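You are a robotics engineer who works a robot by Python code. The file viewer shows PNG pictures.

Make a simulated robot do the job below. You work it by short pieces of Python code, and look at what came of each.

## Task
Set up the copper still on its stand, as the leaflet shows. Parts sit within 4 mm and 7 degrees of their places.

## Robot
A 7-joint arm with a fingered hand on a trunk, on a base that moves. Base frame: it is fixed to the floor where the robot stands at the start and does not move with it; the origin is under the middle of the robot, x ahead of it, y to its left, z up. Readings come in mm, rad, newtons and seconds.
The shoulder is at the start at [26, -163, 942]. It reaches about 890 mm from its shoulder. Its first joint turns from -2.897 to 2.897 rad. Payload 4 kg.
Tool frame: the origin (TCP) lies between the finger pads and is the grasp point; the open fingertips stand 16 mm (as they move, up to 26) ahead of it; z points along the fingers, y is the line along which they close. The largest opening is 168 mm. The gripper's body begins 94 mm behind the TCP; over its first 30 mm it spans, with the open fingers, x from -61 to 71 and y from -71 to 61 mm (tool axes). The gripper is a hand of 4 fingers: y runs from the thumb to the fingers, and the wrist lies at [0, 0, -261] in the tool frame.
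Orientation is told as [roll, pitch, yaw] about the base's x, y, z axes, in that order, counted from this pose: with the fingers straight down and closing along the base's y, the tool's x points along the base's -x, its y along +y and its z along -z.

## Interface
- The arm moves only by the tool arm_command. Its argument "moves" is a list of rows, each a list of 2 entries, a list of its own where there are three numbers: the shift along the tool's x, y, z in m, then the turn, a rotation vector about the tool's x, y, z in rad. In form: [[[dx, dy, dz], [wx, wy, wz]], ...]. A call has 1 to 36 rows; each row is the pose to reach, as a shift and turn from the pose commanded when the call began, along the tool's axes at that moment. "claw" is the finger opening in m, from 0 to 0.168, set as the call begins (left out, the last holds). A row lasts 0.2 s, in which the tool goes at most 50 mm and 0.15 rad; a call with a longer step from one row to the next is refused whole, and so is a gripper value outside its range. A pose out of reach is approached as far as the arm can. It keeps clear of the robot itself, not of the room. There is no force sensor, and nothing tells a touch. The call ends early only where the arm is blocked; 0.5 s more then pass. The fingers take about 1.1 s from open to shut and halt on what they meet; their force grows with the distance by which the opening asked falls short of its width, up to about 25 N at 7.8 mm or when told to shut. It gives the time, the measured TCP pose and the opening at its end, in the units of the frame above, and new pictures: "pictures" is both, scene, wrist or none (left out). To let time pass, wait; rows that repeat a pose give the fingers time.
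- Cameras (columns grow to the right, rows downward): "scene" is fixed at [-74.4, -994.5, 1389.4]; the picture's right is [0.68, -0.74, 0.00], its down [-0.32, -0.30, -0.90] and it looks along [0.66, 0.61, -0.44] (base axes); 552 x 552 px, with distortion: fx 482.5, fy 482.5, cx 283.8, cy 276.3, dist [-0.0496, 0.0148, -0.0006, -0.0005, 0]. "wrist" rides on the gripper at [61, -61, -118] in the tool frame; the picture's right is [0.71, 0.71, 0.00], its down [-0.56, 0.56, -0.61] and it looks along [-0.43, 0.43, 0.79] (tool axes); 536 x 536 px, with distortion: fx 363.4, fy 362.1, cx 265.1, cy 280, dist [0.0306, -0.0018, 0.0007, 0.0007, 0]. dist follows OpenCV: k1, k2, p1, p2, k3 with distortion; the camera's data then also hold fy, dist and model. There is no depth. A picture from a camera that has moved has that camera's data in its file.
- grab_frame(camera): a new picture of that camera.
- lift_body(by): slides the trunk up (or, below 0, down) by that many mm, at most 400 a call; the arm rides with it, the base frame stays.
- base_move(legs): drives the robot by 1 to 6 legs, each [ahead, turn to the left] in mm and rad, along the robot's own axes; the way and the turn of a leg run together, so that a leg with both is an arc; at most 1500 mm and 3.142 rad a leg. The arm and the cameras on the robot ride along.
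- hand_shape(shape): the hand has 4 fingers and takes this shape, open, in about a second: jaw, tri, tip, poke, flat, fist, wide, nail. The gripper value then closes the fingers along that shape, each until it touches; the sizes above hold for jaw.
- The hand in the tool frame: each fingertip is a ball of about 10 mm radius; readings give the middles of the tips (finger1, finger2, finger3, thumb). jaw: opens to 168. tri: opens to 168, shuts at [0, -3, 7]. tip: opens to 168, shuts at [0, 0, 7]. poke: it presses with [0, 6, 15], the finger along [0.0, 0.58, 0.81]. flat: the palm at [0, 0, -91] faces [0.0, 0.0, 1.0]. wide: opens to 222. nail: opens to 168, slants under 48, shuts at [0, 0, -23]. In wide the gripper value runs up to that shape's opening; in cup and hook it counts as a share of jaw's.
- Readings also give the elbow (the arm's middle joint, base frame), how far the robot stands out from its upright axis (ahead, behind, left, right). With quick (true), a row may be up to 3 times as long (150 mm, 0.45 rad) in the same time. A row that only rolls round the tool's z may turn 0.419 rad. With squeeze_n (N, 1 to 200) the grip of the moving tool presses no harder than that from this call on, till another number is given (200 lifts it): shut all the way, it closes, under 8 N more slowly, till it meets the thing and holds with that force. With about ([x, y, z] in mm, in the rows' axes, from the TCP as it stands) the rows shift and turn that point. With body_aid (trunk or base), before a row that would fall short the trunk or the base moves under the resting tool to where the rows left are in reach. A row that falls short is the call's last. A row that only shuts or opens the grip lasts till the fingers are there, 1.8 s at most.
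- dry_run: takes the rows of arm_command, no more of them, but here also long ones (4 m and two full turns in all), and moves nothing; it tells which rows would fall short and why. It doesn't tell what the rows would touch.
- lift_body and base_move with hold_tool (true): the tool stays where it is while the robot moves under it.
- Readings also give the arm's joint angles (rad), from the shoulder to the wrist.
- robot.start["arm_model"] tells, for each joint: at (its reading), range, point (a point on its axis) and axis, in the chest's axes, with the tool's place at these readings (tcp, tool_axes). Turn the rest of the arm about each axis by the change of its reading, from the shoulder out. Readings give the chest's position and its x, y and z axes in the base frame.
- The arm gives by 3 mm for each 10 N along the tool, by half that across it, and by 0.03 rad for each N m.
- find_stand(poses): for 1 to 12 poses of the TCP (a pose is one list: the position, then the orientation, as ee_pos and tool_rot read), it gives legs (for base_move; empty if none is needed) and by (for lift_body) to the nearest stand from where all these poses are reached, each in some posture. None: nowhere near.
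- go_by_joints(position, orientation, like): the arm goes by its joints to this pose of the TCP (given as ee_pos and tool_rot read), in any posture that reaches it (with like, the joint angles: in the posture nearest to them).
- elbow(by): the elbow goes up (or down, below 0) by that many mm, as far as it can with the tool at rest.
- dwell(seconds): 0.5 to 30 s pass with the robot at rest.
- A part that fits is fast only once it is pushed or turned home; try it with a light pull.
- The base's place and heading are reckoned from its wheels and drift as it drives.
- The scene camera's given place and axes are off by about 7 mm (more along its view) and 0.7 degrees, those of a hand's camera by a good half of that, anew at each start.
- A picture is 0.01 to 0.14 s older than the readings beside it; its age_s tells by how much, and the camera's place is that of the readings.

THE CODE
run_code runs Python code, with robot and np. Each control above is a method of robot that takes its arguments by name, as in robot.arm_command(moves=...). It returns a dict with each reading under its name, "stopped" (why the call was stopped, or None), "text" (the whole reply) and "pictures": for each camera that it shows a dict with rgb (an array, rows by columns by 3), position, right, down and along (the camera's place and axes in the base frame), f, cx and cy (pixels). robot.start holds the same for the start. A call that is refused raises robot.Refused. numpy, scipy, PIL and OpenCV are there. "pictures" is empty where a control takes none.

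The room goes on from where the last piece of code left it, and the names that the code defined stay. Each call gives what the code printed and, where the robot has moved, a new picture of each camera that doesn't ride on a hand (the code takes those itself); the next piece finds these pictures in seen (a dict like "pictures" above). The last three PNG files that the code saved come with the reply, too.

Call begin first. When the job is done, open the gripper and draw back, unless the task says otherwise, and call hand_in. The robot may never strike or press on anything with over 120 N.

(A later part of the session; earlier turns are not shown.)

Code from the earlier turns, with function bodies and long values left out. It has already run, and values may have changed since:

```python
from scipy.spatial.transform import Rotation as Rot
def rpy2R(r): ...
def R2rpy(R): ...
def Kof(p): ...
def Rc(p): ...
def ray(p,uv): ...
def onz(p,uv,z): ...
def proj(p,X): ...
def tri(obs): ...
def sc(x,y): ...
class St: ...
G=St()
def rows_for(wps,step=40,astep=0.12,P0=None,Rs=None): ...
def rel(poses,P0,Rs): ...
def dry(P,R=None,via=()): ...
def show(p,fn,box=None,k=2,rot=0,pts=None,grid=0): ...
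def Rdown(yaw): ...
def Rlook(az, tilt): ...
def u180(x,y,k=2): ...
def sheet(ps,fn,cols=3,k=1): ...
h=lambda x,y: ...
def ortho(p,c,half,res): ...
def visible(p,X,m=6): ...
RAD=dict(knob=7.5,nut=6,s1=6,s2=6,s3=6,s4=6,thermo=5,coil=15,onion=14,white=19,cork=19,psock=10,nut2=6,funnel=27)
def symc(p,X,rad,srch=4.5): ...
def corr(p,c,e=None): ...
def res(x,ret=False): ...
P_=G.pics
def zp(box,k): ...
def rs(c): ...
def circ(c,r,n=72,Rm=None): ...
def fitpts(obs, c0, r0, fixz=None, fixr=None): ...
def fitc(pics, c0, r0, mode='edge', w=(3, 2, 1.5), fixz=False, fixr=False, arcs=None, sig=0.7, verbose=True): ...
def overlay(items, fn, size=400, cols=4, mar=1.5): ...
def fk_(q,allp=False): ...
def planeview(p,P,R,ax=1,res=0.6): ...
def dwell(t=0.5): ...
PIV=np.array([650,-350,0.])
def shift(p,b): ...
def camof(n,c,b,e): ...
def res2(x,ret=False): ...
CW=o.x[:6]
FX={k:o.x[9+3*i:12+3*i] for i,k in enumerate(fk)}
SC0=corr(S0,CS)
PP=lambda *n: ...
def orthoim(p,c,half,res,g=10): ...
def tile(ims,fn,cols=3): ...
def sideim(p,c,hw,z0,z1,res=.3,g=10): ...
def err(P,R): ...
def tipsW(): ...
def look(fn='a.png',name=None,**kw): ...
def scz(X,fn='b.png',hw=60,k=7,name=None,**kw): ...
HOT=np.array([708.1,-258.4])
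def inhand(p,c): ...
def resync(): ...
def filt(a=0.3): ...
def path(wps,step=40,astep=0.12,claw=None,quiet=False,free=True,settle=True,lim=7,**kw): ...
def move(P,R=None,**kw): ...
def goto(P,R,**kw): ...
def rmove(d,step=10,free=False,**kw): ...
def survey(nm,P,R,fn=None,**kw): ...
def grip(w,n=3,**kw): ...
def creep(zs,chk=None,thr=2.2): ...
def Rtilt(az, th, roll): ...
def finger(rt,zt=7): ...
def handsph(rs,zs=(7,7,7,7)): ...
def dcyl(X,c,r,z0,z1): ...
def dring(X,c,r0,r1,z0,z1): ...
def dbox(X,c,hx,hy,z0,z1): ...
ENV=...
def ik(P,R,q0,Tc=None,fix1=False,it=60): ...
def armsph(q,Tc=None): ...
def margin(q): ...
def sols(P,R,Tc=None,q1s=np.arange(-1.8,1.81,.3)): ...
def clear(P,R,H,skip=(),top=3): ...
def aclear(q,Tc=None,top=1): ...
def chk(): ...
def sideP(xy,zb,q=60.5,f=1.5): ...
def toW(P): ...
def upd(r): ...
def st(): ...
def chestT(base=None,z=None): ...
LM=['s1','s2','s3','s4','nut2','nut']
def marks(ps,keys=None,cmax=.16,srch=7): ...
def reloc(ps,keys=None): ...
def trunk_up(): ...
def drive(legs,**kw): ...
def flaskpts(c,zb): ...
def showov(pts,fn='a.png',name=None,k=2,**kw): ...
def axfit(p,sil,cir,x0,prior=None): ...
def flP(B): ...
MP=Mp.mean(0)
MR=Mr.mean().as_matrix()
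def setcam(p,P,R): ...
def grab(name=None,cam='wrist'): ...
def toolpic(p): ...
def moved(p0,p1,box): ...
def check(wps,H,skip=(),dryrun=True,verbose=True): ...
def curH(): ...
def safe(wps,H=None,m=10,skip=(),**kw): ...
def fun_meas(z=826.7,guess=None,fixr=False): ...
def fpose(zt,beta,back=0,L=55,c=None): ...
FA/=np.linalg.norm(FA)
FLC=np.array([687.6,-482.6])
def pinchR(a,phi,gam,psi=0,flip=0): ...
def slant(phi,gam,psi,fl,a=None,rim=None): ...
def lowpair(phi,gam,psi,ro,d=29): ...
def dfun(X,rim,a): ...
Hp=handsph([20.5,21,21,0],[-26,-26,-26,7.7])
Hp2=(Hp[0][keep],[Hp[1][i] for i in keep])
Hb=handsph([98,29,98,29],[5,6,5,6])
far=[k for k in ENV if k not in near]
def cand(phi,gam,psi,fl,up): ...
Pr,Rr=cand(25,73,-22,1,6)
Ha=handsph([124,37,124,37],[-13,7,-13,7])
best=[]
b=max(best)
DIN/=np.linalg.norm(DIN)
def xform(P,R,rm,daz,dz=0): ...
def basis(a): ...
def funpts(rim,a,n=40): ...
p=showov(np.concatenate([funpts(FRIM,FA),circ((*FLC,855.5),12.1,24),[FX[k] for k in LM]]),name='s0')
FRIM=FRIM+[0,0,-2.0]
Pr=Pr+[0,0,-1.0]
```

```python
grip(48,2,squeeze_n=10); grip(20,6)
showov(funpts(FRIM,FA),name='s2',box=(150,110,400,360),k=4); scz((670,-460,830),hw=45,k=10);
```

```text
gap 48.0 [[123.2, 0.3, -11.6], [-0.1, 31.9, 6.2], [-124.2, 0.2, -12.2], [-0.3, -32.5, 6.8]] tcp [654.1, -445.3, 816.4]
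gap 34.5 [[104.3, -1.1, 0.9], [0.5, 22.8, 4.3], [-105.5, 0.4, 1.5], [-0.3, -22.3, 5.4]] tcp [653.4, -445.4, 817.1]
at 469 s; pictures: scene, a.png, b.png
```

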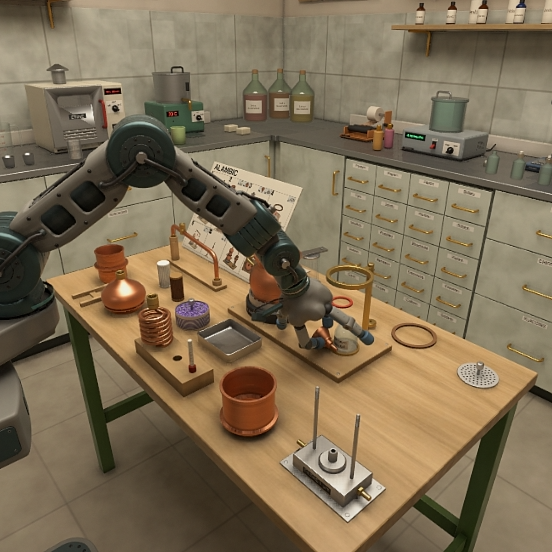

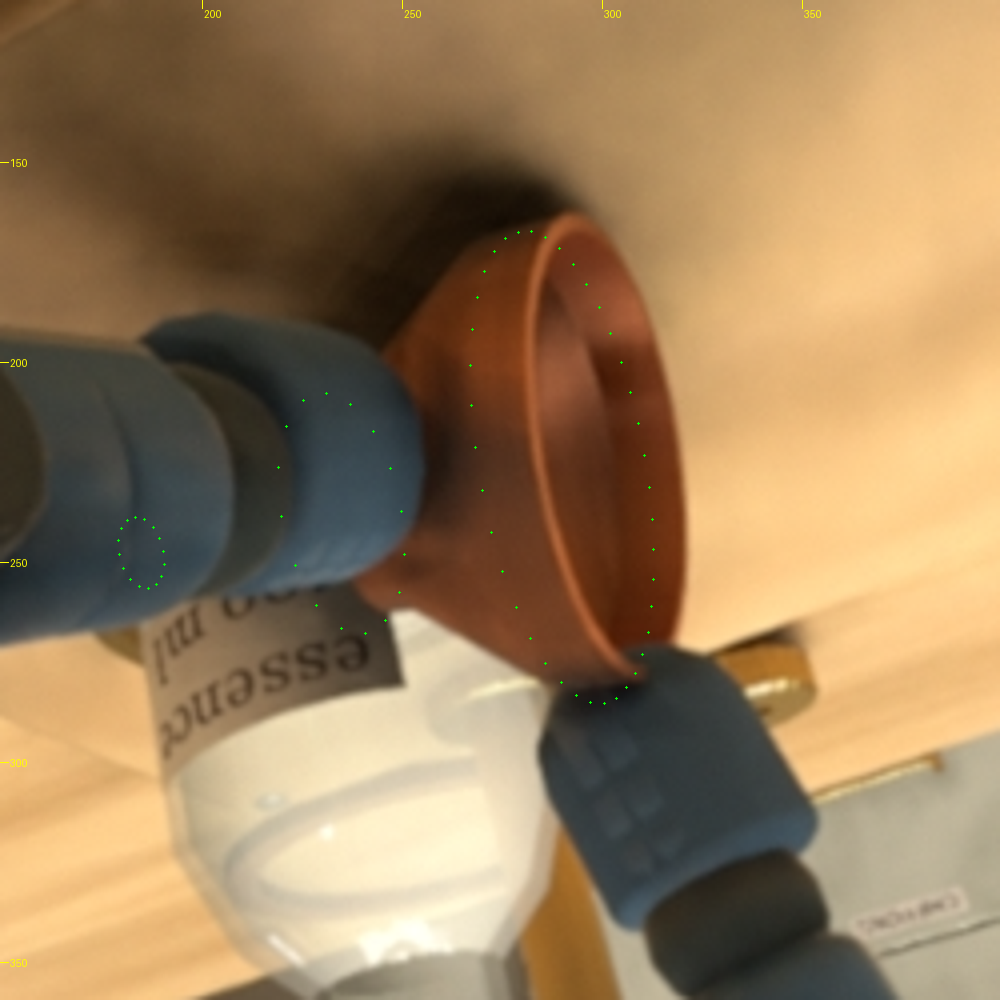

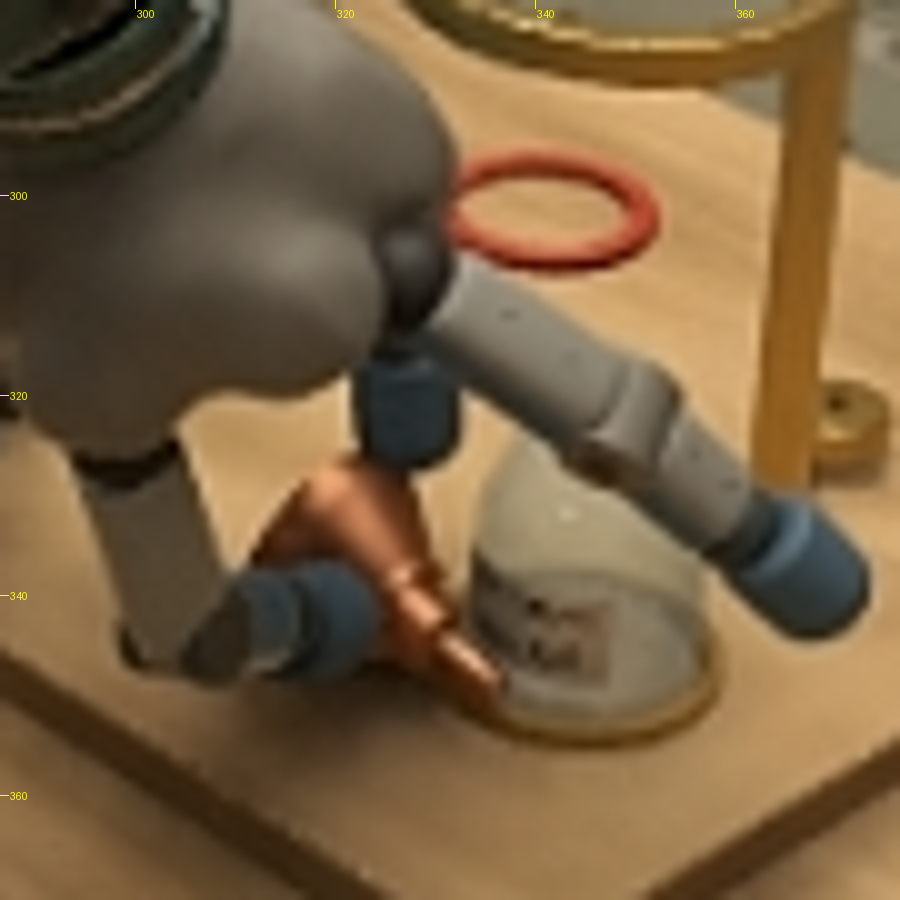

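```python
dwell(); print(G.r['fingertips'],G.r['finger_gap'])
rmove((-12,8,12),step=4); print(G.r['fingertips'])
p=look(name='s3',box=(150,110,400,360),k=4,grid=10); scz((650,-450,830),hw=45,k=10);
```

```text
[[104.3, -1.1, 0.9], [0.5, 22.8, 4.3], [-105.5, 0.4, 1.5], [-0.3, -22.3, 5.4]] 34.5
t 471.7 pos [ 640.9 -437.5  830.2] rot [ 0.507 -0.17  -1.401] gap 18.2 q [-0.39  0.87  0.78  1.66 -0.22  0.21 -0.68] base [-73.0, -253.6, -0.091] up 21.0
[[121.6, 0.4, -10.2], [0.1, 13.5, 4.0], [-120.4, 0.2, -8.8], [-0.7, -17.3, 6.0]]
at 472 s; pictures: scene, a.png, b.png
```

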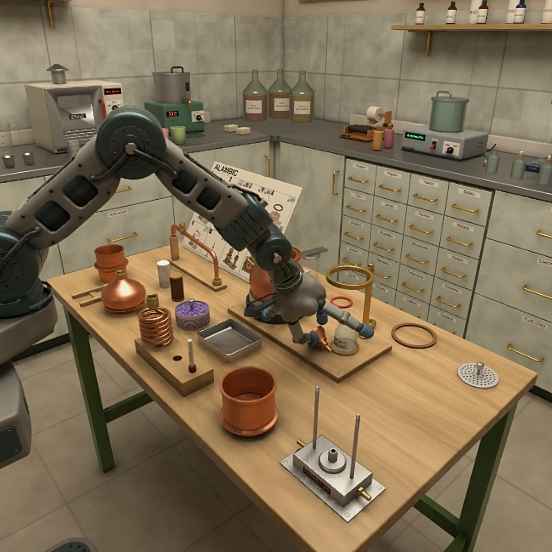

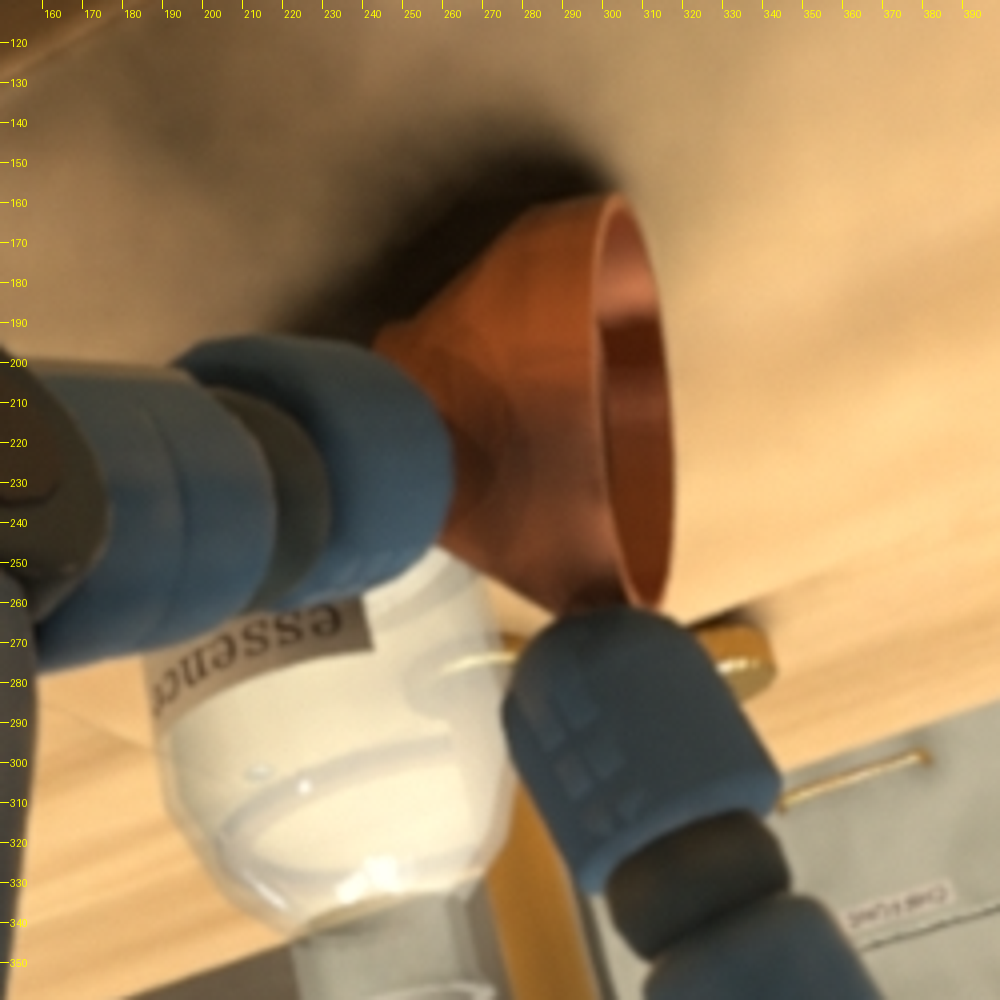

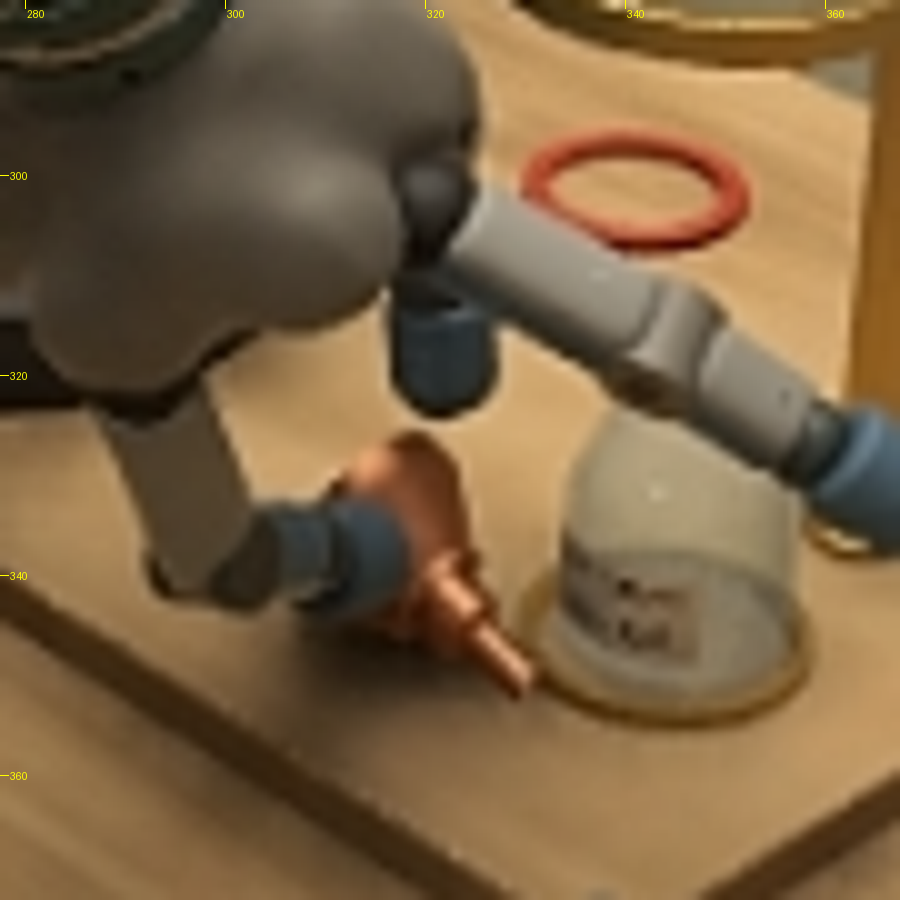

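```python
ENV.pop('funnel',None)
safe([(G.P+90*DIN,None),((560,-420,1010),Rdown(-80))],step=20,m=8)
upd(robot.hand_shape(shape='jaw')); grip(168)
ps=[survey('r0',(585,-390,980),Rdown(-110)),survey('r1',(570,-440,970),Rdown(-50)),survey('r2',(575,-500,980),Rdown(0))]
marks(ps)
def crops(ps,X,hw=45,k=6,fn='a.png',pts=None,cols=3):
    ims=[];zs=[]
    for p in ps:
        u,v=proj(p,X)[0].astype(int); b=(u-hw,v-hw,u+hw,v+hw); ims.append(show(p,'/tmp/t.jpg',box=b,k=k,grid=20,pts=None if pts is None else proj(p,pts))); zs.append(b)
    tile(ims,fn,cols); w=2*hw*k
    return lambda i,x,y:(ps[i],zp(zs[i],k)(x-w*(i%cols),y-w*(i//cols)))
pk_=crops(ps,(648,-440,797))
```

```text
t 476.0 pos [ 558.4 -420.6 1011.5] rot [ 0.001  0.001 -1.395] gap 20.2 q [-0.24  0.59  0.52  1.25 -0.    1.37 -0.61] base [-73.0, -253.6, -0.091] up 21.0
gap 167.4 [[94.3, 0.0, 5.8], [-0.4, 92.4, 6.9], [-94.1, -0.8, 6.0], [0.0, -94.1, 6.8]] tcp [559.8, -420.2, 1011.5]
s3 [0.1 0.2] 0.08 | nut2 [-0.3  0.2] 0.01 | 
s3 [-0.1  0.6] 0.05 | nut2 [-0.7  1. ] 0.01 | 
s3 [0.4 1.3] 0.04 | s4 [0.5 1.1] 0.1 |
at 485 s; pictures: scene, a.png
```

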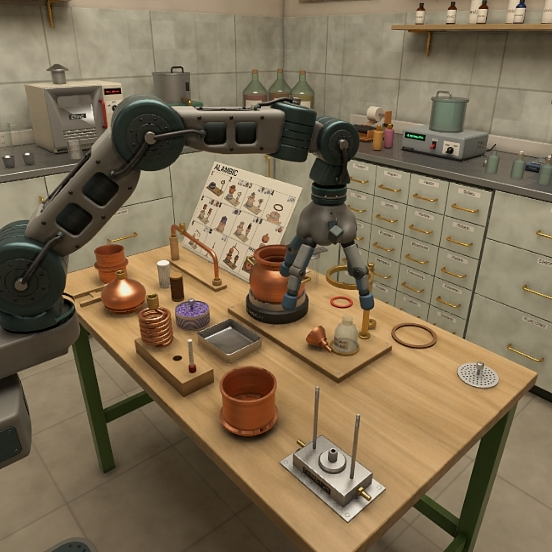

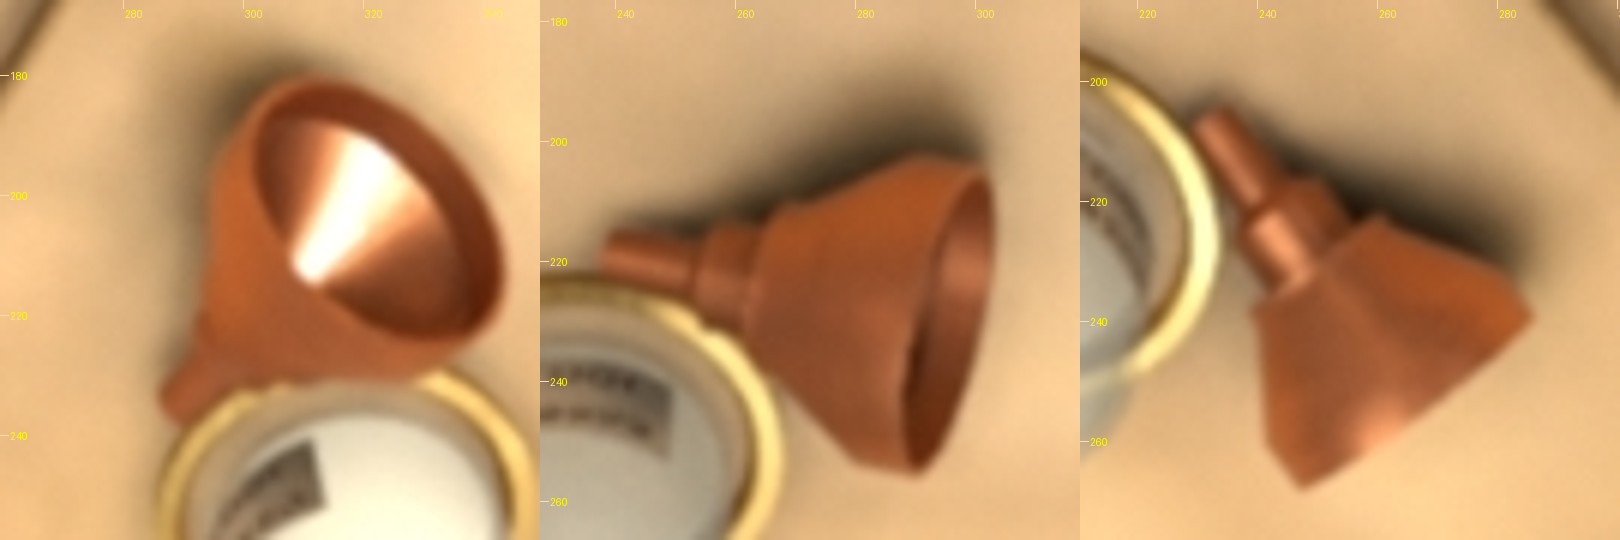

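```python
rim=tri([pk_(0,378,210),pk_(1,948,322),pk_(2,1418,403)]); tip=tri([pk_(0,183,405),pk_(1,610,251),pk_(2,1208,119)])
print(rim,tip); FA=tip[0]-rim[0]; print(np.linalg.norm(FA)); FA/=np.linalg.norm(FA); FRIM=rim[0]; print(FA)
near=['table','board','uring','post','lring','hot','pot','handles','tray','flask','arm_']; far=[k for k in ENV if k not in near]
for nm,t,ra,rb in (('band',4,36,30),('spigot',33,24,17)):
  Ha=handsph([124,ra,124,ra],[-13,7,-13,7]); Hb=handsph([98,rb,98,rb],[5,6,5,6]); res_=[]
  for phi in range(-10,41,5):
    for gam in range(50,106,5):
        for psi in(-15,-8,0,8):
            for fl in(0,1):
                R=pinchR(FA,phi,gam,psi,fl); P=FRIM+t*FA-6.5*R[:,2]
                res_.append((min(clear(P,R,Ha,far,top=1),clear(P,R,Hb,far,top=1))[0],phi,gam,psi,fl))
  for x_ in sorted(res_,reverse=True)[:5]: print(nm,x_)
```

```text
(array([ 652.816, -420.346,  806.335]), array([0.26 , 0.78 , 0.543])) (array([ 648.702, -472.058,  784.955]), array([0.923, 1.035, 0.361]))
56.10791790276791
[-0.073 -0.922 -0.381]
band ((-3.3, 'board', 'f3'), 25, 80, -15, 1)
band ((-3.3, 'board', 'f2'), 25, 85, -15, 1)
band ((-3.4, 'pot', 'f0'), 25, 80, -8, 1)
band ((-4.5, 'board', 'f3'), 30, 80, -8, 1)
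band ((-5.1, 'hot', 'f0'), 20, 75, -15, 1)
spigot ((-4.7, 'flask', 'f1'), 15, 65, -8, 1)
spigot ((-5.1, 'board', 'f3'), 15, 70, -15, 1)
spigot ((-5.1, 'board', 'f0'), 15, 65, -15, 1)
spigot ((-6.0, 'board', 'f3'), 20, 70, -8, 1)
spigot ((-6.0, 'board', 'f3'), 20, 65, -8, 1)
at 485 s; pictures: none, as the robot has not moved
```

```python
def drev(X,c,prof):
    q=np.stack([np.hypot(X[:,0]-c[0],X[:,1]-c[1]),X[:,2]],1); d=np.full(len(X),1e9); prof=np.array(prof,float)
    for A,B in zip(prof[:-1],prof[1:]):
        u=np.clip((q-A)@(B-A)/((B-A)@(B-A)),0,1); d=np.minimum(d,np.linalg.norm(q-A-u[:,None]*(B-A),axis=1))
    ins=(q[:,1]>prof[0,1])&(q[:,1]<prof[-1,1])&(q[:,0]<np.interp(q[:,1],prof[:,1]+1e-3*np.arange(len(prof)),prof[:,0])); return np.where(ins,-d,d)
POTC=np.array([707.9,-259.5])
ENV['pot']=lambda X:drev(X,POTC,[(58,820),(65,842),(69,865),(67,880),(61,893),(51,906),(49,922),(57,925),(57,932),(0,932)])
ENV['hot']=lambda X:drev(X,HOT,[(78,779),(78,813),(71,815),(71,832),(0,832)])
ENV['flask']=lambda X:drev(X,FLC,[(25.7,779),(25.7,821),(21,832),(12.5,841),(13.4,855.5),(0,855.5)])
tile([sideim(SC0,HOT,90,740,870,.25)],'a.png')
FRIM[2]=805.3
Ha=handsph([124,35,124,35],[-13,7,-13,7]); Hb=handsph([98,30,98,30],[5,6,5,6]); res_=[]
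def cand(phi,gam,psi,fl,up):
    R=pinchR(FA,phi,gam,psi,fl); P=FRIM+4*FA-6.5*R[:,2]
    n=np.cross(R[:,1],FA); n/=np.linalg.norm(n); n*=np.sign(n[2]); return P+up*n,R
for phi in range(16,33,2):
    for gam in range(66,96,3):
        for psi in(0,-4,-8,-11):
            for up in (0,2.5):
                P,R=cand(phi,gam,psi,1,up)
                res_.append((min(clear(P,R,Ha,far,top=1),clear(P,R,Hb,far,top=1))[0],phi,gam,psi,up))
for ps_ in(0,-4,-8,-11):
    for up in(0,2.5):
        b=max(x_ for x_ in res_ if x_[3]==ps_ and x_[4]==up); P,R=cand(b[1],b[2],b[3],1,b[4]); print(b[1:],clear(P,R,Ha,top=4),clear(P,R,Hb,top=3))
```

```text
(32, 81, 0, 0) [(-10.5, 'pot', 'f0'), (-4.3, 'board', 'f3'), (8.5, 'hot', 'f0'), (11.2, 'table', 'f3')] [(-10.3, 'board', 'f2'), (1.0, 'hot', 'f0'), (5.2, 'table', 'f2')]
(32, 81, 0, 2.5) [(-9.4, 'pot', 'f0'), (-2.3, 'board', 'f3'), (10.5, 'hot', 'f0'), (12.0, 'flask', 'f1')] [(-8.4, 'board', 'f2'), (2.3, 'hot', 'f0'), (7.1, 'table', 'f2')]
(26, 81, -4, 0) [(-5.6, 'pot', 'f0'), (-2.2, 'board', 'f3'), (2.0, 'uring', 'body'), (4.9, 'hot', 'f0')] [(-6.7, 'board', 'f2'), (2.0, 'uring', 'body'), (3.4, 'hot', 'f0')]
(24, 81, -4, 2.5) [(-4.5, 'pot', 'f0'), (-2.6, 'uring', 'body'), (0.9, 'board', 'f3'), (7.4, 'hot', 'f0')] [(-4.6, 'board', 'f2'), (-2.6, 'uring', 'body'), (4.9, 'hot', 'f0')]
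(24, 78, -8, 0) [(-3.3, 'hot', 'f0'), (-2.1, 'board', 'f3'), (-1.8, 'pot', 'f0'), (0.1, 'uring', 'body')] [(-0.5, 'hot', 'f0'), (0.1, 'uring', 'body'), (0.7, 'board', 'f2')]
(24, 78, -8, 2.5) [(-1.0, 'pot', 'f0'), (-0.8, 'hot', 'f0'), (-0.1, 'uring', 'body'), (0.1, 'board', 'f3')] [(-0.1, 'uring', 'body'), (1.8, 'hot', 'f0'), (2.8, 'board', 'f2')]
(24, 81, -11, 0) [(-2.6, 'board', 'f3'), (-0.3, 'uring', 'body'), (3.9, 'hot', 'f0'), (5.5, 'pot', 'f0')] [(-1.7, 'board', 'f2'), (-0.3, 'uring', 'body'), (4.6, 'hot', 'f0')]
(24, 78, -11, 2.5) [(-0.5, 'board', 'f3'), (0.2, 'hot', 'f0'), (1.1, 'uring', 'body'), (4.1, 'pot', 'f0')] [(1.1, 'uring', 'body'), (2.6, 'board', 'f3'), (2.8, 'hot', 'f0')]
at 485 s; pictures: a.png
```

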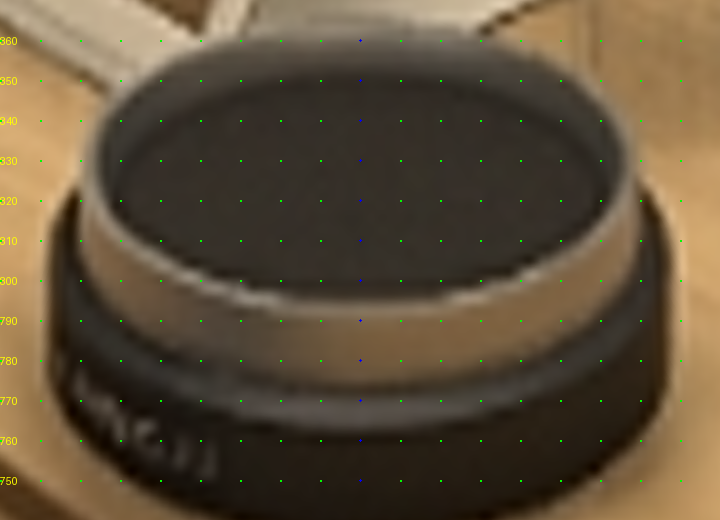

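```python
ENV['funnel']=lambda X:dfun(X,FRIM,FA)
res_=[]
for ra in (38,46):
  Ha=handsph([124,ra,124,ra],[-13,7,-13,7])
  for phi in range(10,29,3):
    for gam in range(60,91,4):
        for psi in(-15,-22,-30,-38):
            R=pinchR(FA,phi,gam,psi,1); u=R[:,1]*np.sign(R[:,1][0])
            for el in (15,22,28):
                u0=np.cross([0,0,1.],FA);u0/=np.linalg.norm(u0); u0*=np.sign(u0[0]); upv=np.cross(u0,FA); upv*=np.sign(upv[2])
                B=FRIM+4*FA+38*(np.cos(np.radians(el))*u0+np.sin(np.radians(el))*upv); P=B-ra*u-7*R[:,2]
                res_.append((clear(P,R,Ha,far,top=1)[0],ra,phi,gam,psi,el))
for el in (15,22,28): print([x_ for x_ in sorted(res_,reverse=True) if x_[-1]==el][:2])
res_=[]
for B0 in ([691,-426,805.],[690,-426,812.]):
  for az in range(-60,21,5):
    for th in range(15,61,5):
        for ro in range(0,360,15):
            R=Rtilt(az,th,ro); P=np.array(B0)-7.7*R[:,2]
            res_.append((clear(P,R,Hp2,far,top=1)[0],az,th,ro,B0))
for x_ in sorted(res_,reverse=True)[:6]: print(x_)
```

```text
[((-1.3, 'uring', 'body'), 46, 10, 60, -15, 15), ((-2.7, 'board', 'f3'), 38, 10, 60, -30, 15)]
[((0.9, 'board', 'f3'), 38, 13, 60, -22, 22), ((-0.4, 'board', 'f3'), 46, 10, 60, -22, 22)]
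[((2.5, 'board', 'f3'), 46, 13, 60, -15, 28), ((1.6, 'board', 'f3'), 38, 13, 60, -30, 28)]
((5.2, 'funnel', 'f2'), -20, 35, 180, [690, -426, 812.0])
((4.3, 'funnel', 'f1'), -25, 35, 180, [690, -426, 812.0])
((2.9, 'funnel', 'f1'), -20, 40, 180, [690, -426, 812.0])
((2.6, 'pot', 'cam'), -30, 35, 165, [690, -426, 812.0])
((2.3, 'funnel', 'f2'), -25, 35, 165, [690, -426, 812.0])
((2.2, 'funnel', 'f2'), -15, 35, 180, [690, -426, 812.0])
at 485 s; pictures: none, as the robot has not moved
```

```python
FT=FRIM+56*FA; ENV.pop('funnel')
Ha=handsph([124,36,124,36],[-13,7,-13,7]); Hb=handsph([98,30,98,30],[5,6,5,6])
for sw in (10,15,20,25,30,35,40):
    M=Rot.from_rotvec([0,0,np.radians(sw)]); a=M.apply(FA); rm=FT+M.apply(FRIM-FT); res_=[]
    for phi in range(0,25,3):
        for gam in range(56,90,4):
            for fl in(0,1):
                R=pinchR(a,phi,gam,0,fl); P=rm+4*a-6.5*R[:,2]; res_.append((min(clear(P,R,Ha,far,top=1),clear(P,R,Hb,far,top=1))[0],phi,gam,fl))
    print(sw,rm.round(),max(res_),max(x_ for x_ in res_ if x_[2]<=64))
```

```text
10 [ 644. -420.  805.] ((-1.2, 'hot', 'f0'), 24, 72, 1) ((-7.2, 'uring', 'body'), 3, 56, 1)
15 [ 639. -421.  805.] ((0.5, 'uring', 'body'), 21, 68, 1) ((0.4, 'hot', 'f2'), 15, 60, 0)
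20 [ 635. -422.  805.] ((2.9, 'uring', 'body'), 15, 60, 1) ((2.9, 'uring', 'body'), 15, 60, 1)
25 [ 631. -423.  805.] ((3.4, 'board', 'f0'), 15, 60, 1) ((3.4, 'board', 'f0'), 15, 60, 1)
30 [ 626. -425.  805.] ((3.6, 'tray', 'f0'), 15, 60, 1) ((3.6, 'tray', 'f0'), 15, 60, 1)
35 [ 622. -427.  805.] ((2.3, 'uring', 'body'), 21, 68, 1) ((1.5, 'board', 'f3'), 24, 64, 1)
40 [ 619. -430.  805.] ((2.6, 'board', 'f3'), 24, 68, 1) ((0.9, 'tray', 'f0'), 24, 64, 1)
at 485 s; pictures: none, as the robot has not moved
```

```python
ENV['funnel']=lambda X:dfun(X,FRIM,FA)
Rk=Rtilt(-20,35,180); Bk=np.array([691.5,-427,811.5]); Pk=Bk-7.7*Rk[:,2]
print(clear(Pk,Rk,Hp2,top=5),clear(Pk,Rk,Hp,top=1))
best=[]
for dx in np.arange(-.8,.31,.1):
    for dy in np.arange(-.2,.61,.1):
        d=np.array([dx,dy,1]);d/=np.linalg.norm(d)
        best.append((min(clear(Pk+d*t,Rk,Hp,far,top=1)[0] for t in(6,12,18,24,32)),dx.round(1),dy.round(1)))
print(sorted(best,reverse=True)[:4]); b=max(best); DK=np.array([b[1],b[2],1]);DK/=np.linalg.norm(DK)
for t in (30,40): print(t,clear(Pk+DK*t,Rk,Hp),clear(Pk+DK*t+[-30,10,15],Rk,Hp),clear(Pk+DK*t+[-70,20,50],Rk,Hp))
```

```text
[(4.3, 'funnel', 'f2'), (4.3, 'uring', 'body'), (12.3, 'handles', 'f3'), (13.0, 'flask', 'f1'), (22.7, 'board', 'f2')] [(3.8, 'funnel', 'f3')]
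[((4.0, 'funnel', 'f3'), np.float64(-0.3), np.float64(0.6)), ((4.0, 'funnel', 'f3'), np.float64(-0.3), np.float64(0.5)), ((3.8, 'uring', 'body'), np.float64(-0.2), np.float64(0.5)), ((3.5, 'funnel', 'f3'), np.float64(-0.4), np.float64(0.6))]
30 [(5.2, 'handles', 'f3'), (9.7, 'uring', 'body'), (15.4, 'funnel', 'f3')] [(10.3, 'uring', 'f0'), (23.8, 'handles', 'f3'), (25.3, 'funnel', 'f3')] [(33.9, 'uring', 'f0'), (58.8, 'handles', 'f3'), (64.7, 'funnel', 'f3')]
40 [(2.6, 'handles', 'f3'), (11.0, 'uring', 'f0'), (22.9, 'funnel', 'f3')] [(13.8, 'uring', 'f0'), (24.6, 'handles', 'f3'), (34.5, 'funnel', 'f3')] [(42.6, 'uring', 'f0'), (59.7, 'handles', 'f3'), (71.6, 'pot', 'f3')]
at 485 s; pictures: none, as the robot has not moved
```

```python
rng=np.random.default_rng(0)
def pathclear(pts,R,H,skip=far):
    return min(clear(A+(B-A)*t,R,H,skip,top=1)[0][0]+w_ for A,B,w_ in zip(pts[:-1],pts[1:],(0,0,2)) for t in np.linspace(0,.9,7))
x=np.array([[-70,15,75],[-28,10,38],[-6,8,20]],float); f=lambda x:pathclear([Pk+d for d in x]+[Pk],Rk,Hp)
b=f(x)
for i in range(150):
    y=x.copy(); y[1:]+=rng.normal(0,2,(2,3)); v=f(y)
    if v>b: x,b=y,v
print(b,x.round(1)); KW=x
move((540,-430,1030),Rdown(-120)); upd(robot.hand_shape(shape='poke'))
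w=[(Pk+[-120,20,170],Rk),(Pk+KW[0],Rk),(Pk+KW[1],Rk)]
print(check(w+[(Pk+KW[2],Rk),(Pk,Rk)],Hp))
safe(w,H=Hp,m=5,step=20)
p=showov(np.concatenate([funpts(FRIM,FA),circ((*FLC,855.5),12.1,24),[FX[k] for k in LM]]),name='s0'); marks([p]);scz((670,-440,860),hw=60,k=8);
```

```text
5.9 [[-70.   15.   75. ]
 [-26.9  33.1  33.5]
 [ -9.4  14.4  29.6]]
t 489.3 pos [ 539.8 -429.7 1029.8] rot [ 0.    -0.004 -2.095] gap 167.4 q [-0.31  0.71  0.49  1.24  0.02  1.41  0.02] base [-73.0, -253.6, -0.091] up 21.0
[ 567. -405.  988.] [(80.0, 'uring', 'f3'), (132.2, 'handles', 'f3')]
[ 617. -410.  893.] [(15.4, 'uring', 'f0'), (55.1, 'funnel', 'f3')]
[ 660. -392.  851.] [(8.8, 'uring', 'f0'), (37.7, 'funnel', 'f3')]
[ 678. -411.  847.] [(6.5, 'handles', 'f3'), (8.1, 'uring', 'f0')]
[ 687. -425.  818.] [(3.8, 'funnel', 'f3'), (4.3, 'uring', 'body')]
every row is in reach
3.8
t 496.5 pos [ 660.2 -391.1  850.2] rot [0.004 0.613 2.795] gap 0.0 q [-0.63  0.95  0.75  1.65 -0.04  0.13  1.52] base [-73.0, -253.6, -0.091] up 21.0
nut2 [-3.5  1.6] 0.01 |
at 497 s; pictures: scene, a.png, b.png
```

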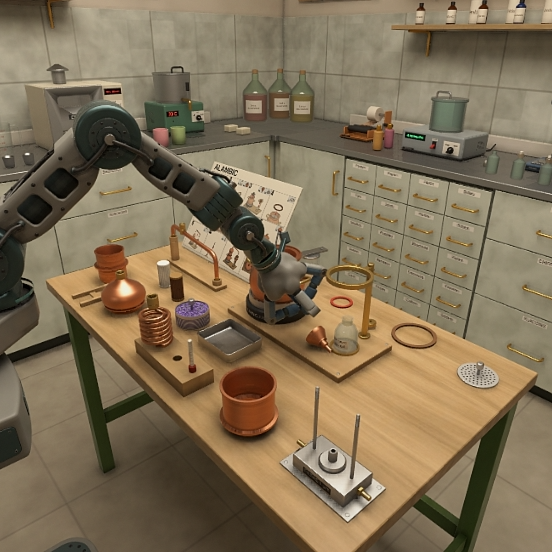

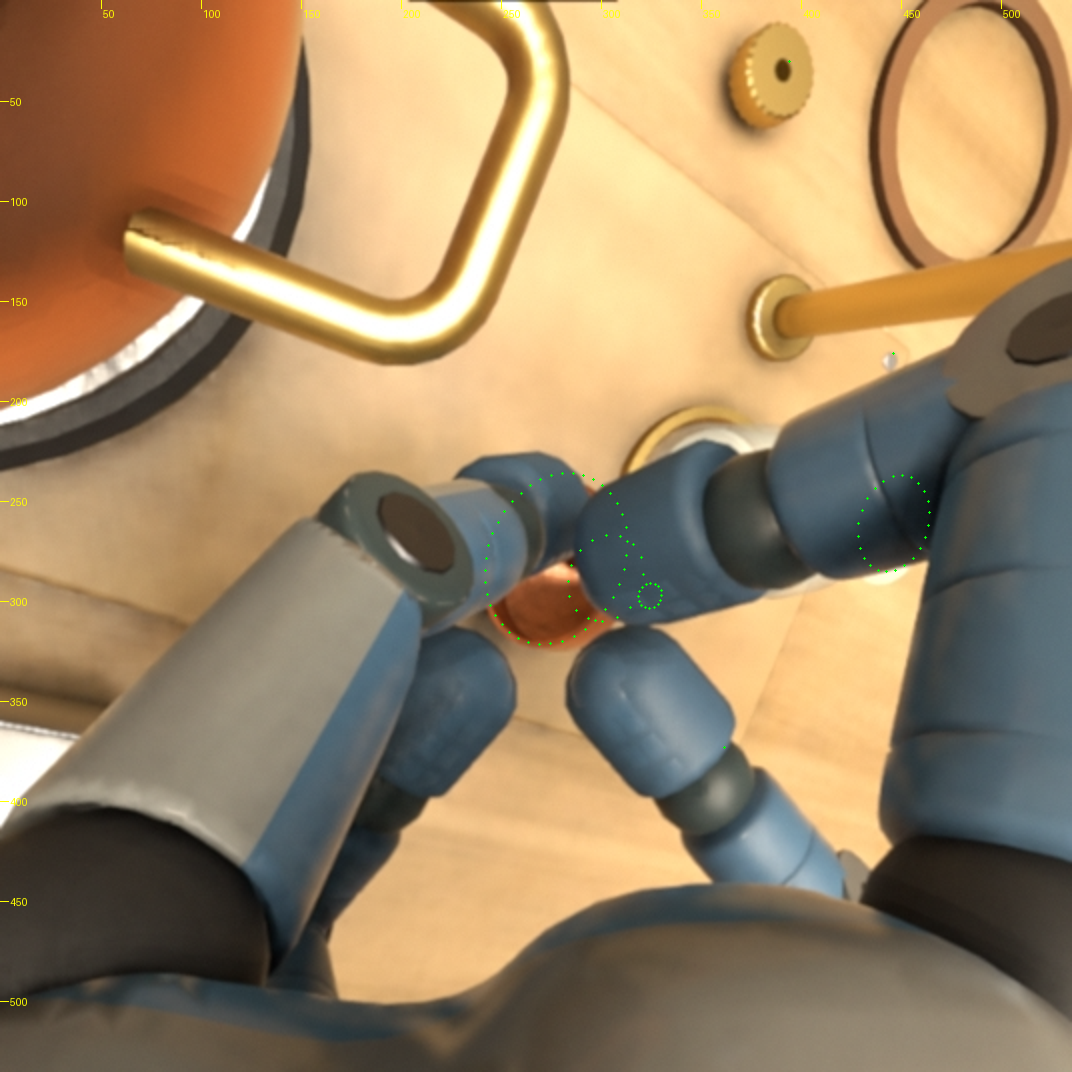

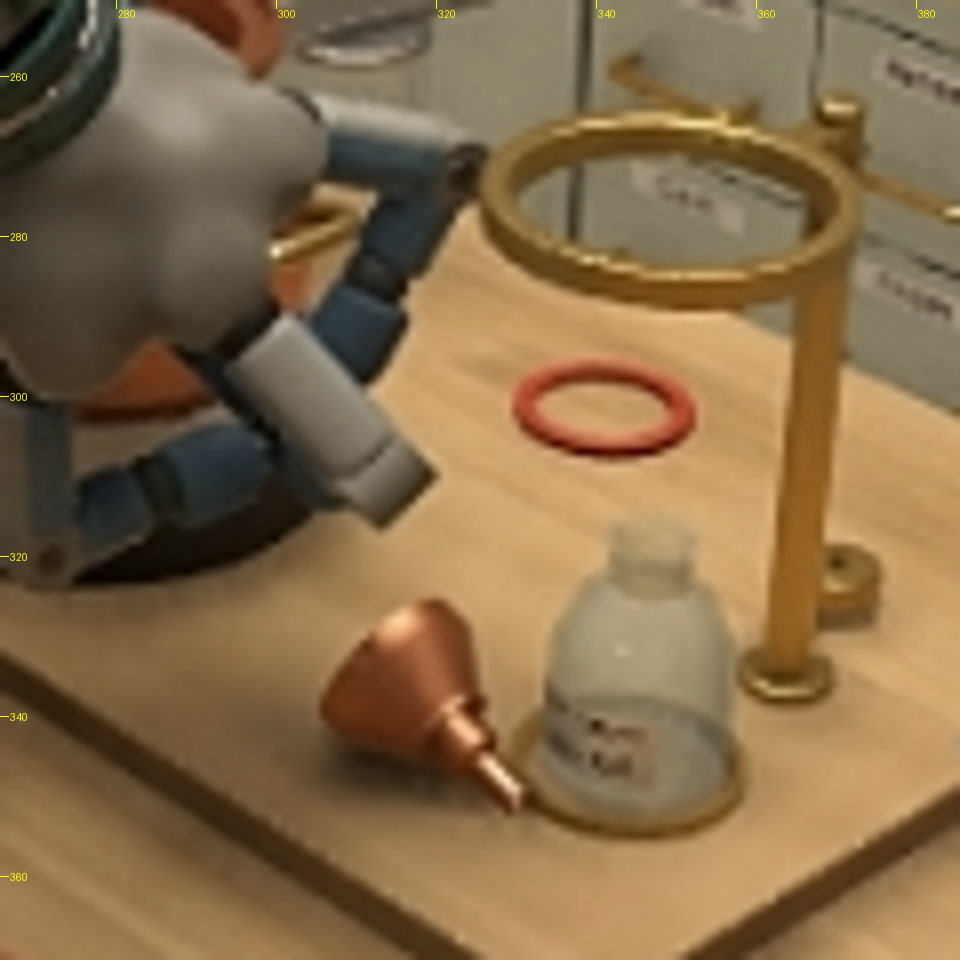

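```python
show(P_['m0'],'a.png',k=2,grid=50,pts=proj(P_['m0'],[FX[k] for k in LM]+[[811.4,-736.5,796.5]]))
show(P_['q3'],'b.png',k=2,grid=50,pts=proj(P_['q3'],[FX[k] for k in LM]+[[811.4,-736.5,796.5]]))
for n in ('m0','q0','q2','q3','s0','s1','s3'):
    p=P_[n]; z=p['R'][:,2]; print(n,z.round(2),end=' ')
    for k in LM+['thermo']:
        if visible(p,FX[k]):
            Y,cc=symc(p,FX[k],RAD[k],srch=9)
            if cc<.3: o_,d=ray(p,proj(p,Y)[0]); v=z-[0,0,-1]; s_=-(v-d*v[2]/d[2]); print(k,(Y-FX[k])[:2].round(1),'per delta',s_[:2].round(2),round(cc,2),end=' | ')
    print()
```

```text
m0 [ 0.84 -0.42 -0.34] nut2 [-8.6 -3.6] per delta [-2.34 -0.75] 0.08 | 
q0 [ 0.37  0.34 -0.87] s1 [-1.8 -0.6] per delta [-0.48 -0.36] 0.2 | nut [-1.8 -0.8] per delta [-0.41 -0.38] 0.01 | thermo [-1.1 -1.1] per delta [-0.4  -0.29] 0.07 | 
q2 [ 0.43 -0.25 -0.87] s3 [-2.1  1.5] per delta [-0.48  0.28] 0.05 | 
q3 [ 0.68 -0.39 -0.62] s3 [-2.9  3.2] per delta [-0.69  0.65] 0.1 | s4 [-5.2  3.6] per delta [-0.92  0.67] 0.3 | nut2 [-5.7  2.8] per delta [-1.02  0.54] 0.01 | 
s0 [ 0.54 -0.2  -0.82] nut2 [-3.5  1.7] per delta [-0.68  0.32] 0.01 | 
s1 [ 0.5  -0.06 -0.86] 
s3 [ 0.5  -0.06 -0.86]
at 497 s; pictures: a.png, b.png
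```

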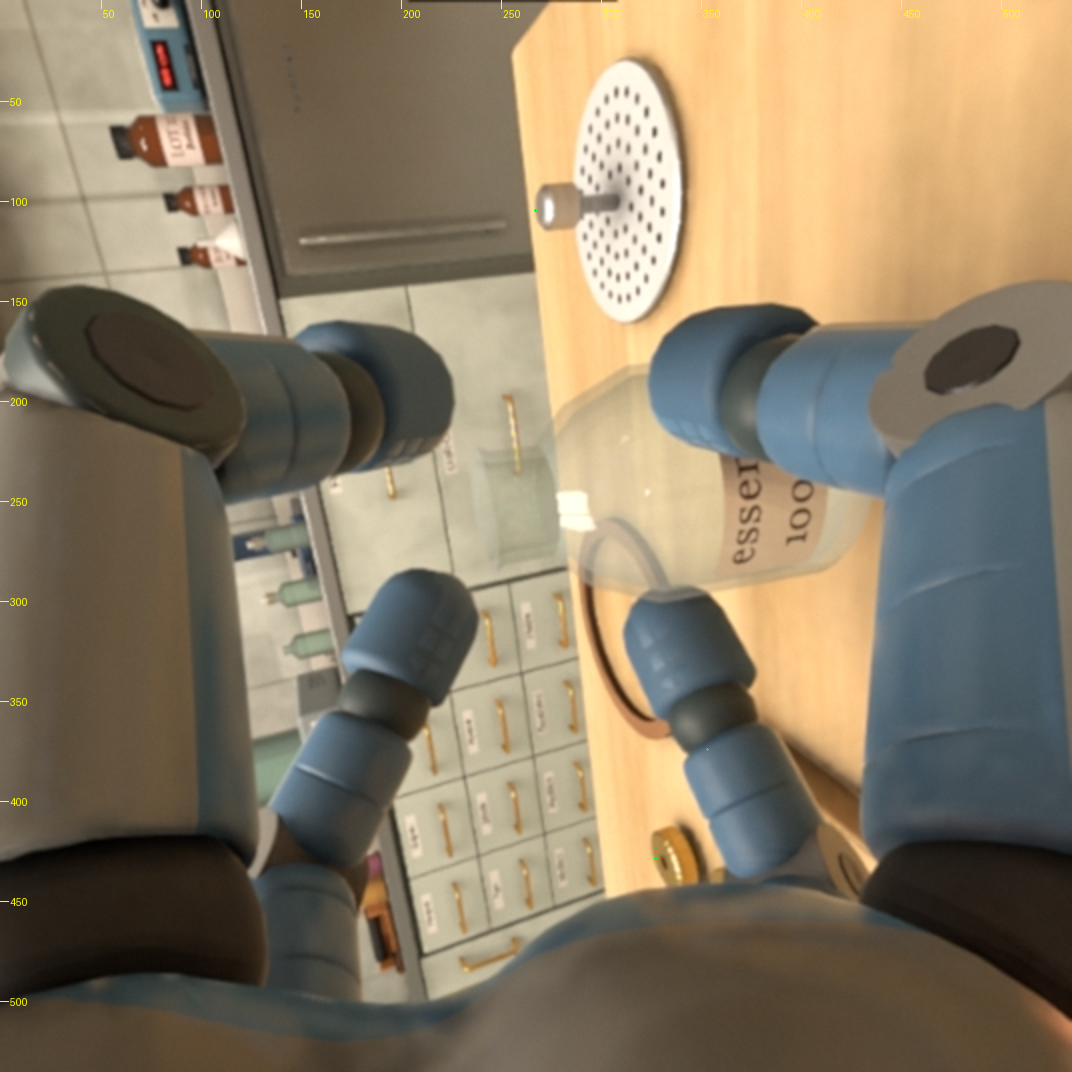

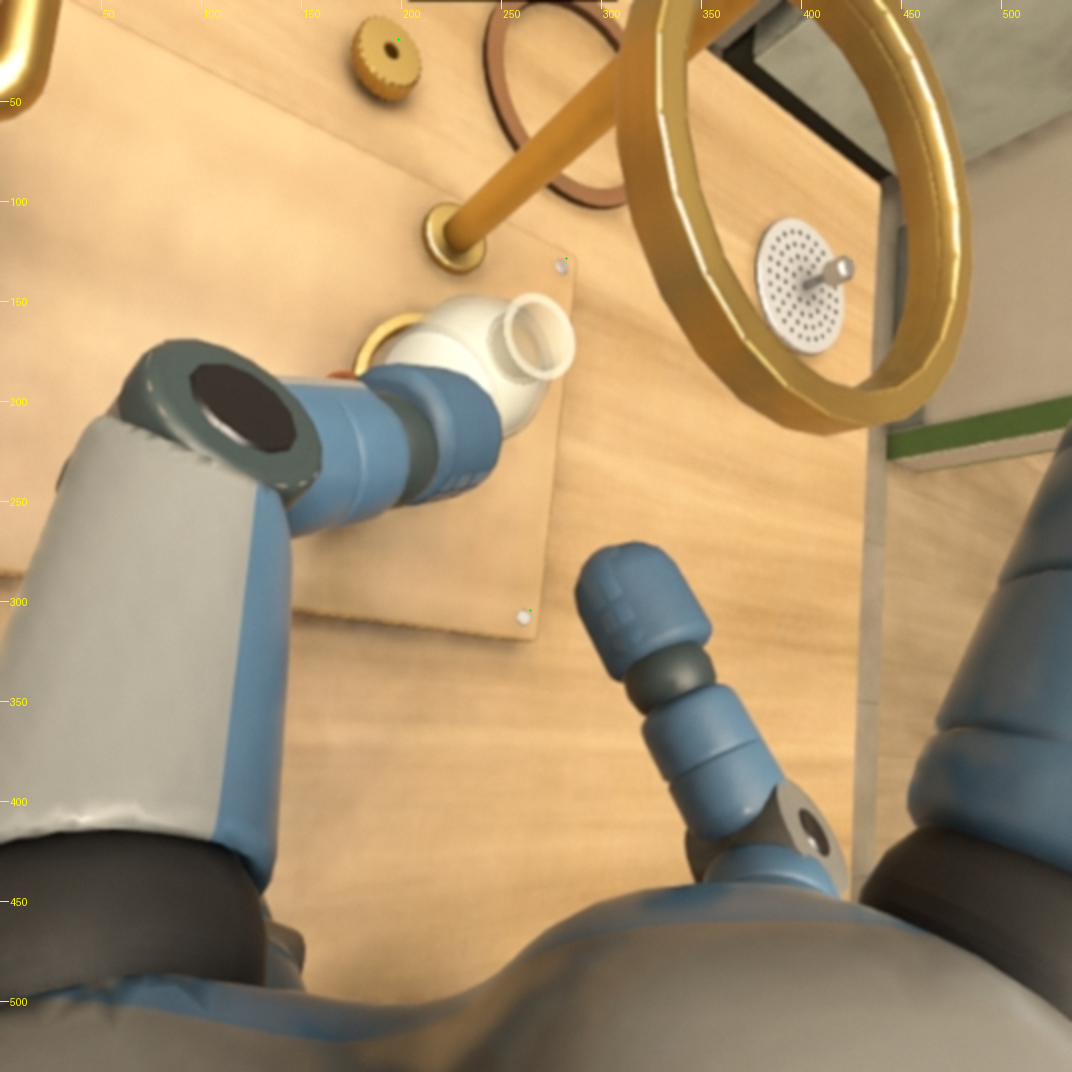

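```python
DZ=4.7; MP0=MP.copy(); MP=MP0+[0,0,DZ]
def toW(P):
    M=Rot.from_rotvec([0,0,G.off[2]]).as_matrix(); return M@(np.array(P,float)-PIV)+PIV+[G.off[0],G.off[1],DZ]
def grab(name=None,cam='wrist'):
    p=robot.grab_frame(camera=cam)['pictures'][cam]
    if cam=='wrist':
        p=shift(corr(p,CW),G.off); R2=Rc(p)@MR.T; R=Rot.from_matrix([R2,G.mR]).mean().as_matrix(); P=(p['position']-R@MP0+[0,0,DZ]+G.mP)/2
        setcam(p,P,R); p['tips']=G.r['fingertips']
    else:
        q=dict(SC0); q['rgb']=p['rgb']; p=q
    if name: G.pics[name]=p
    return p
upd(G.r); G.P=G.P+[0,0,DZ]
p=grab(); marks([p])
for n in ('s1',):
    q=setcam(dict(P_[n]),P_[n]['tcp']+[0,0,DZ],P_[n]['R'])
w=[(Pk+KW[1],Rk),(Pk+KW[2],Rk),(Pk,Rk)]
path(w,step=6,free=False); print((G.mP-G.P).round(1),G.r['fingertips'])
showov(funpts(FRIM,FA),name='s1',box=(180,170,400,390),k=4); scz((665,-440,830),hw=45,k=10,pts=proj(SC0,funpts(FRIM,FA)));
```

```text
nut2 [-0.3  0.2] 0.01 | 
t 499.8 pos [ 686.3 -426.4  818.1] rot [0.004 0.613 2.795] gap 0.0 q [-0.52  0.87  0.92  1.49 -0.05  0.12  1.5 ] base [-73.0, -253.6, -0.091] up 21.0
[-1.1 -0.9  0.3] [[20.2, 0.4, -26.7], [0.2, 20.8, -25.2], [-21.3, 0.5, -26.2], [0.1, 0.1, 6.6]]
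at 500 s; pictures: scene, a.png, b.png
```

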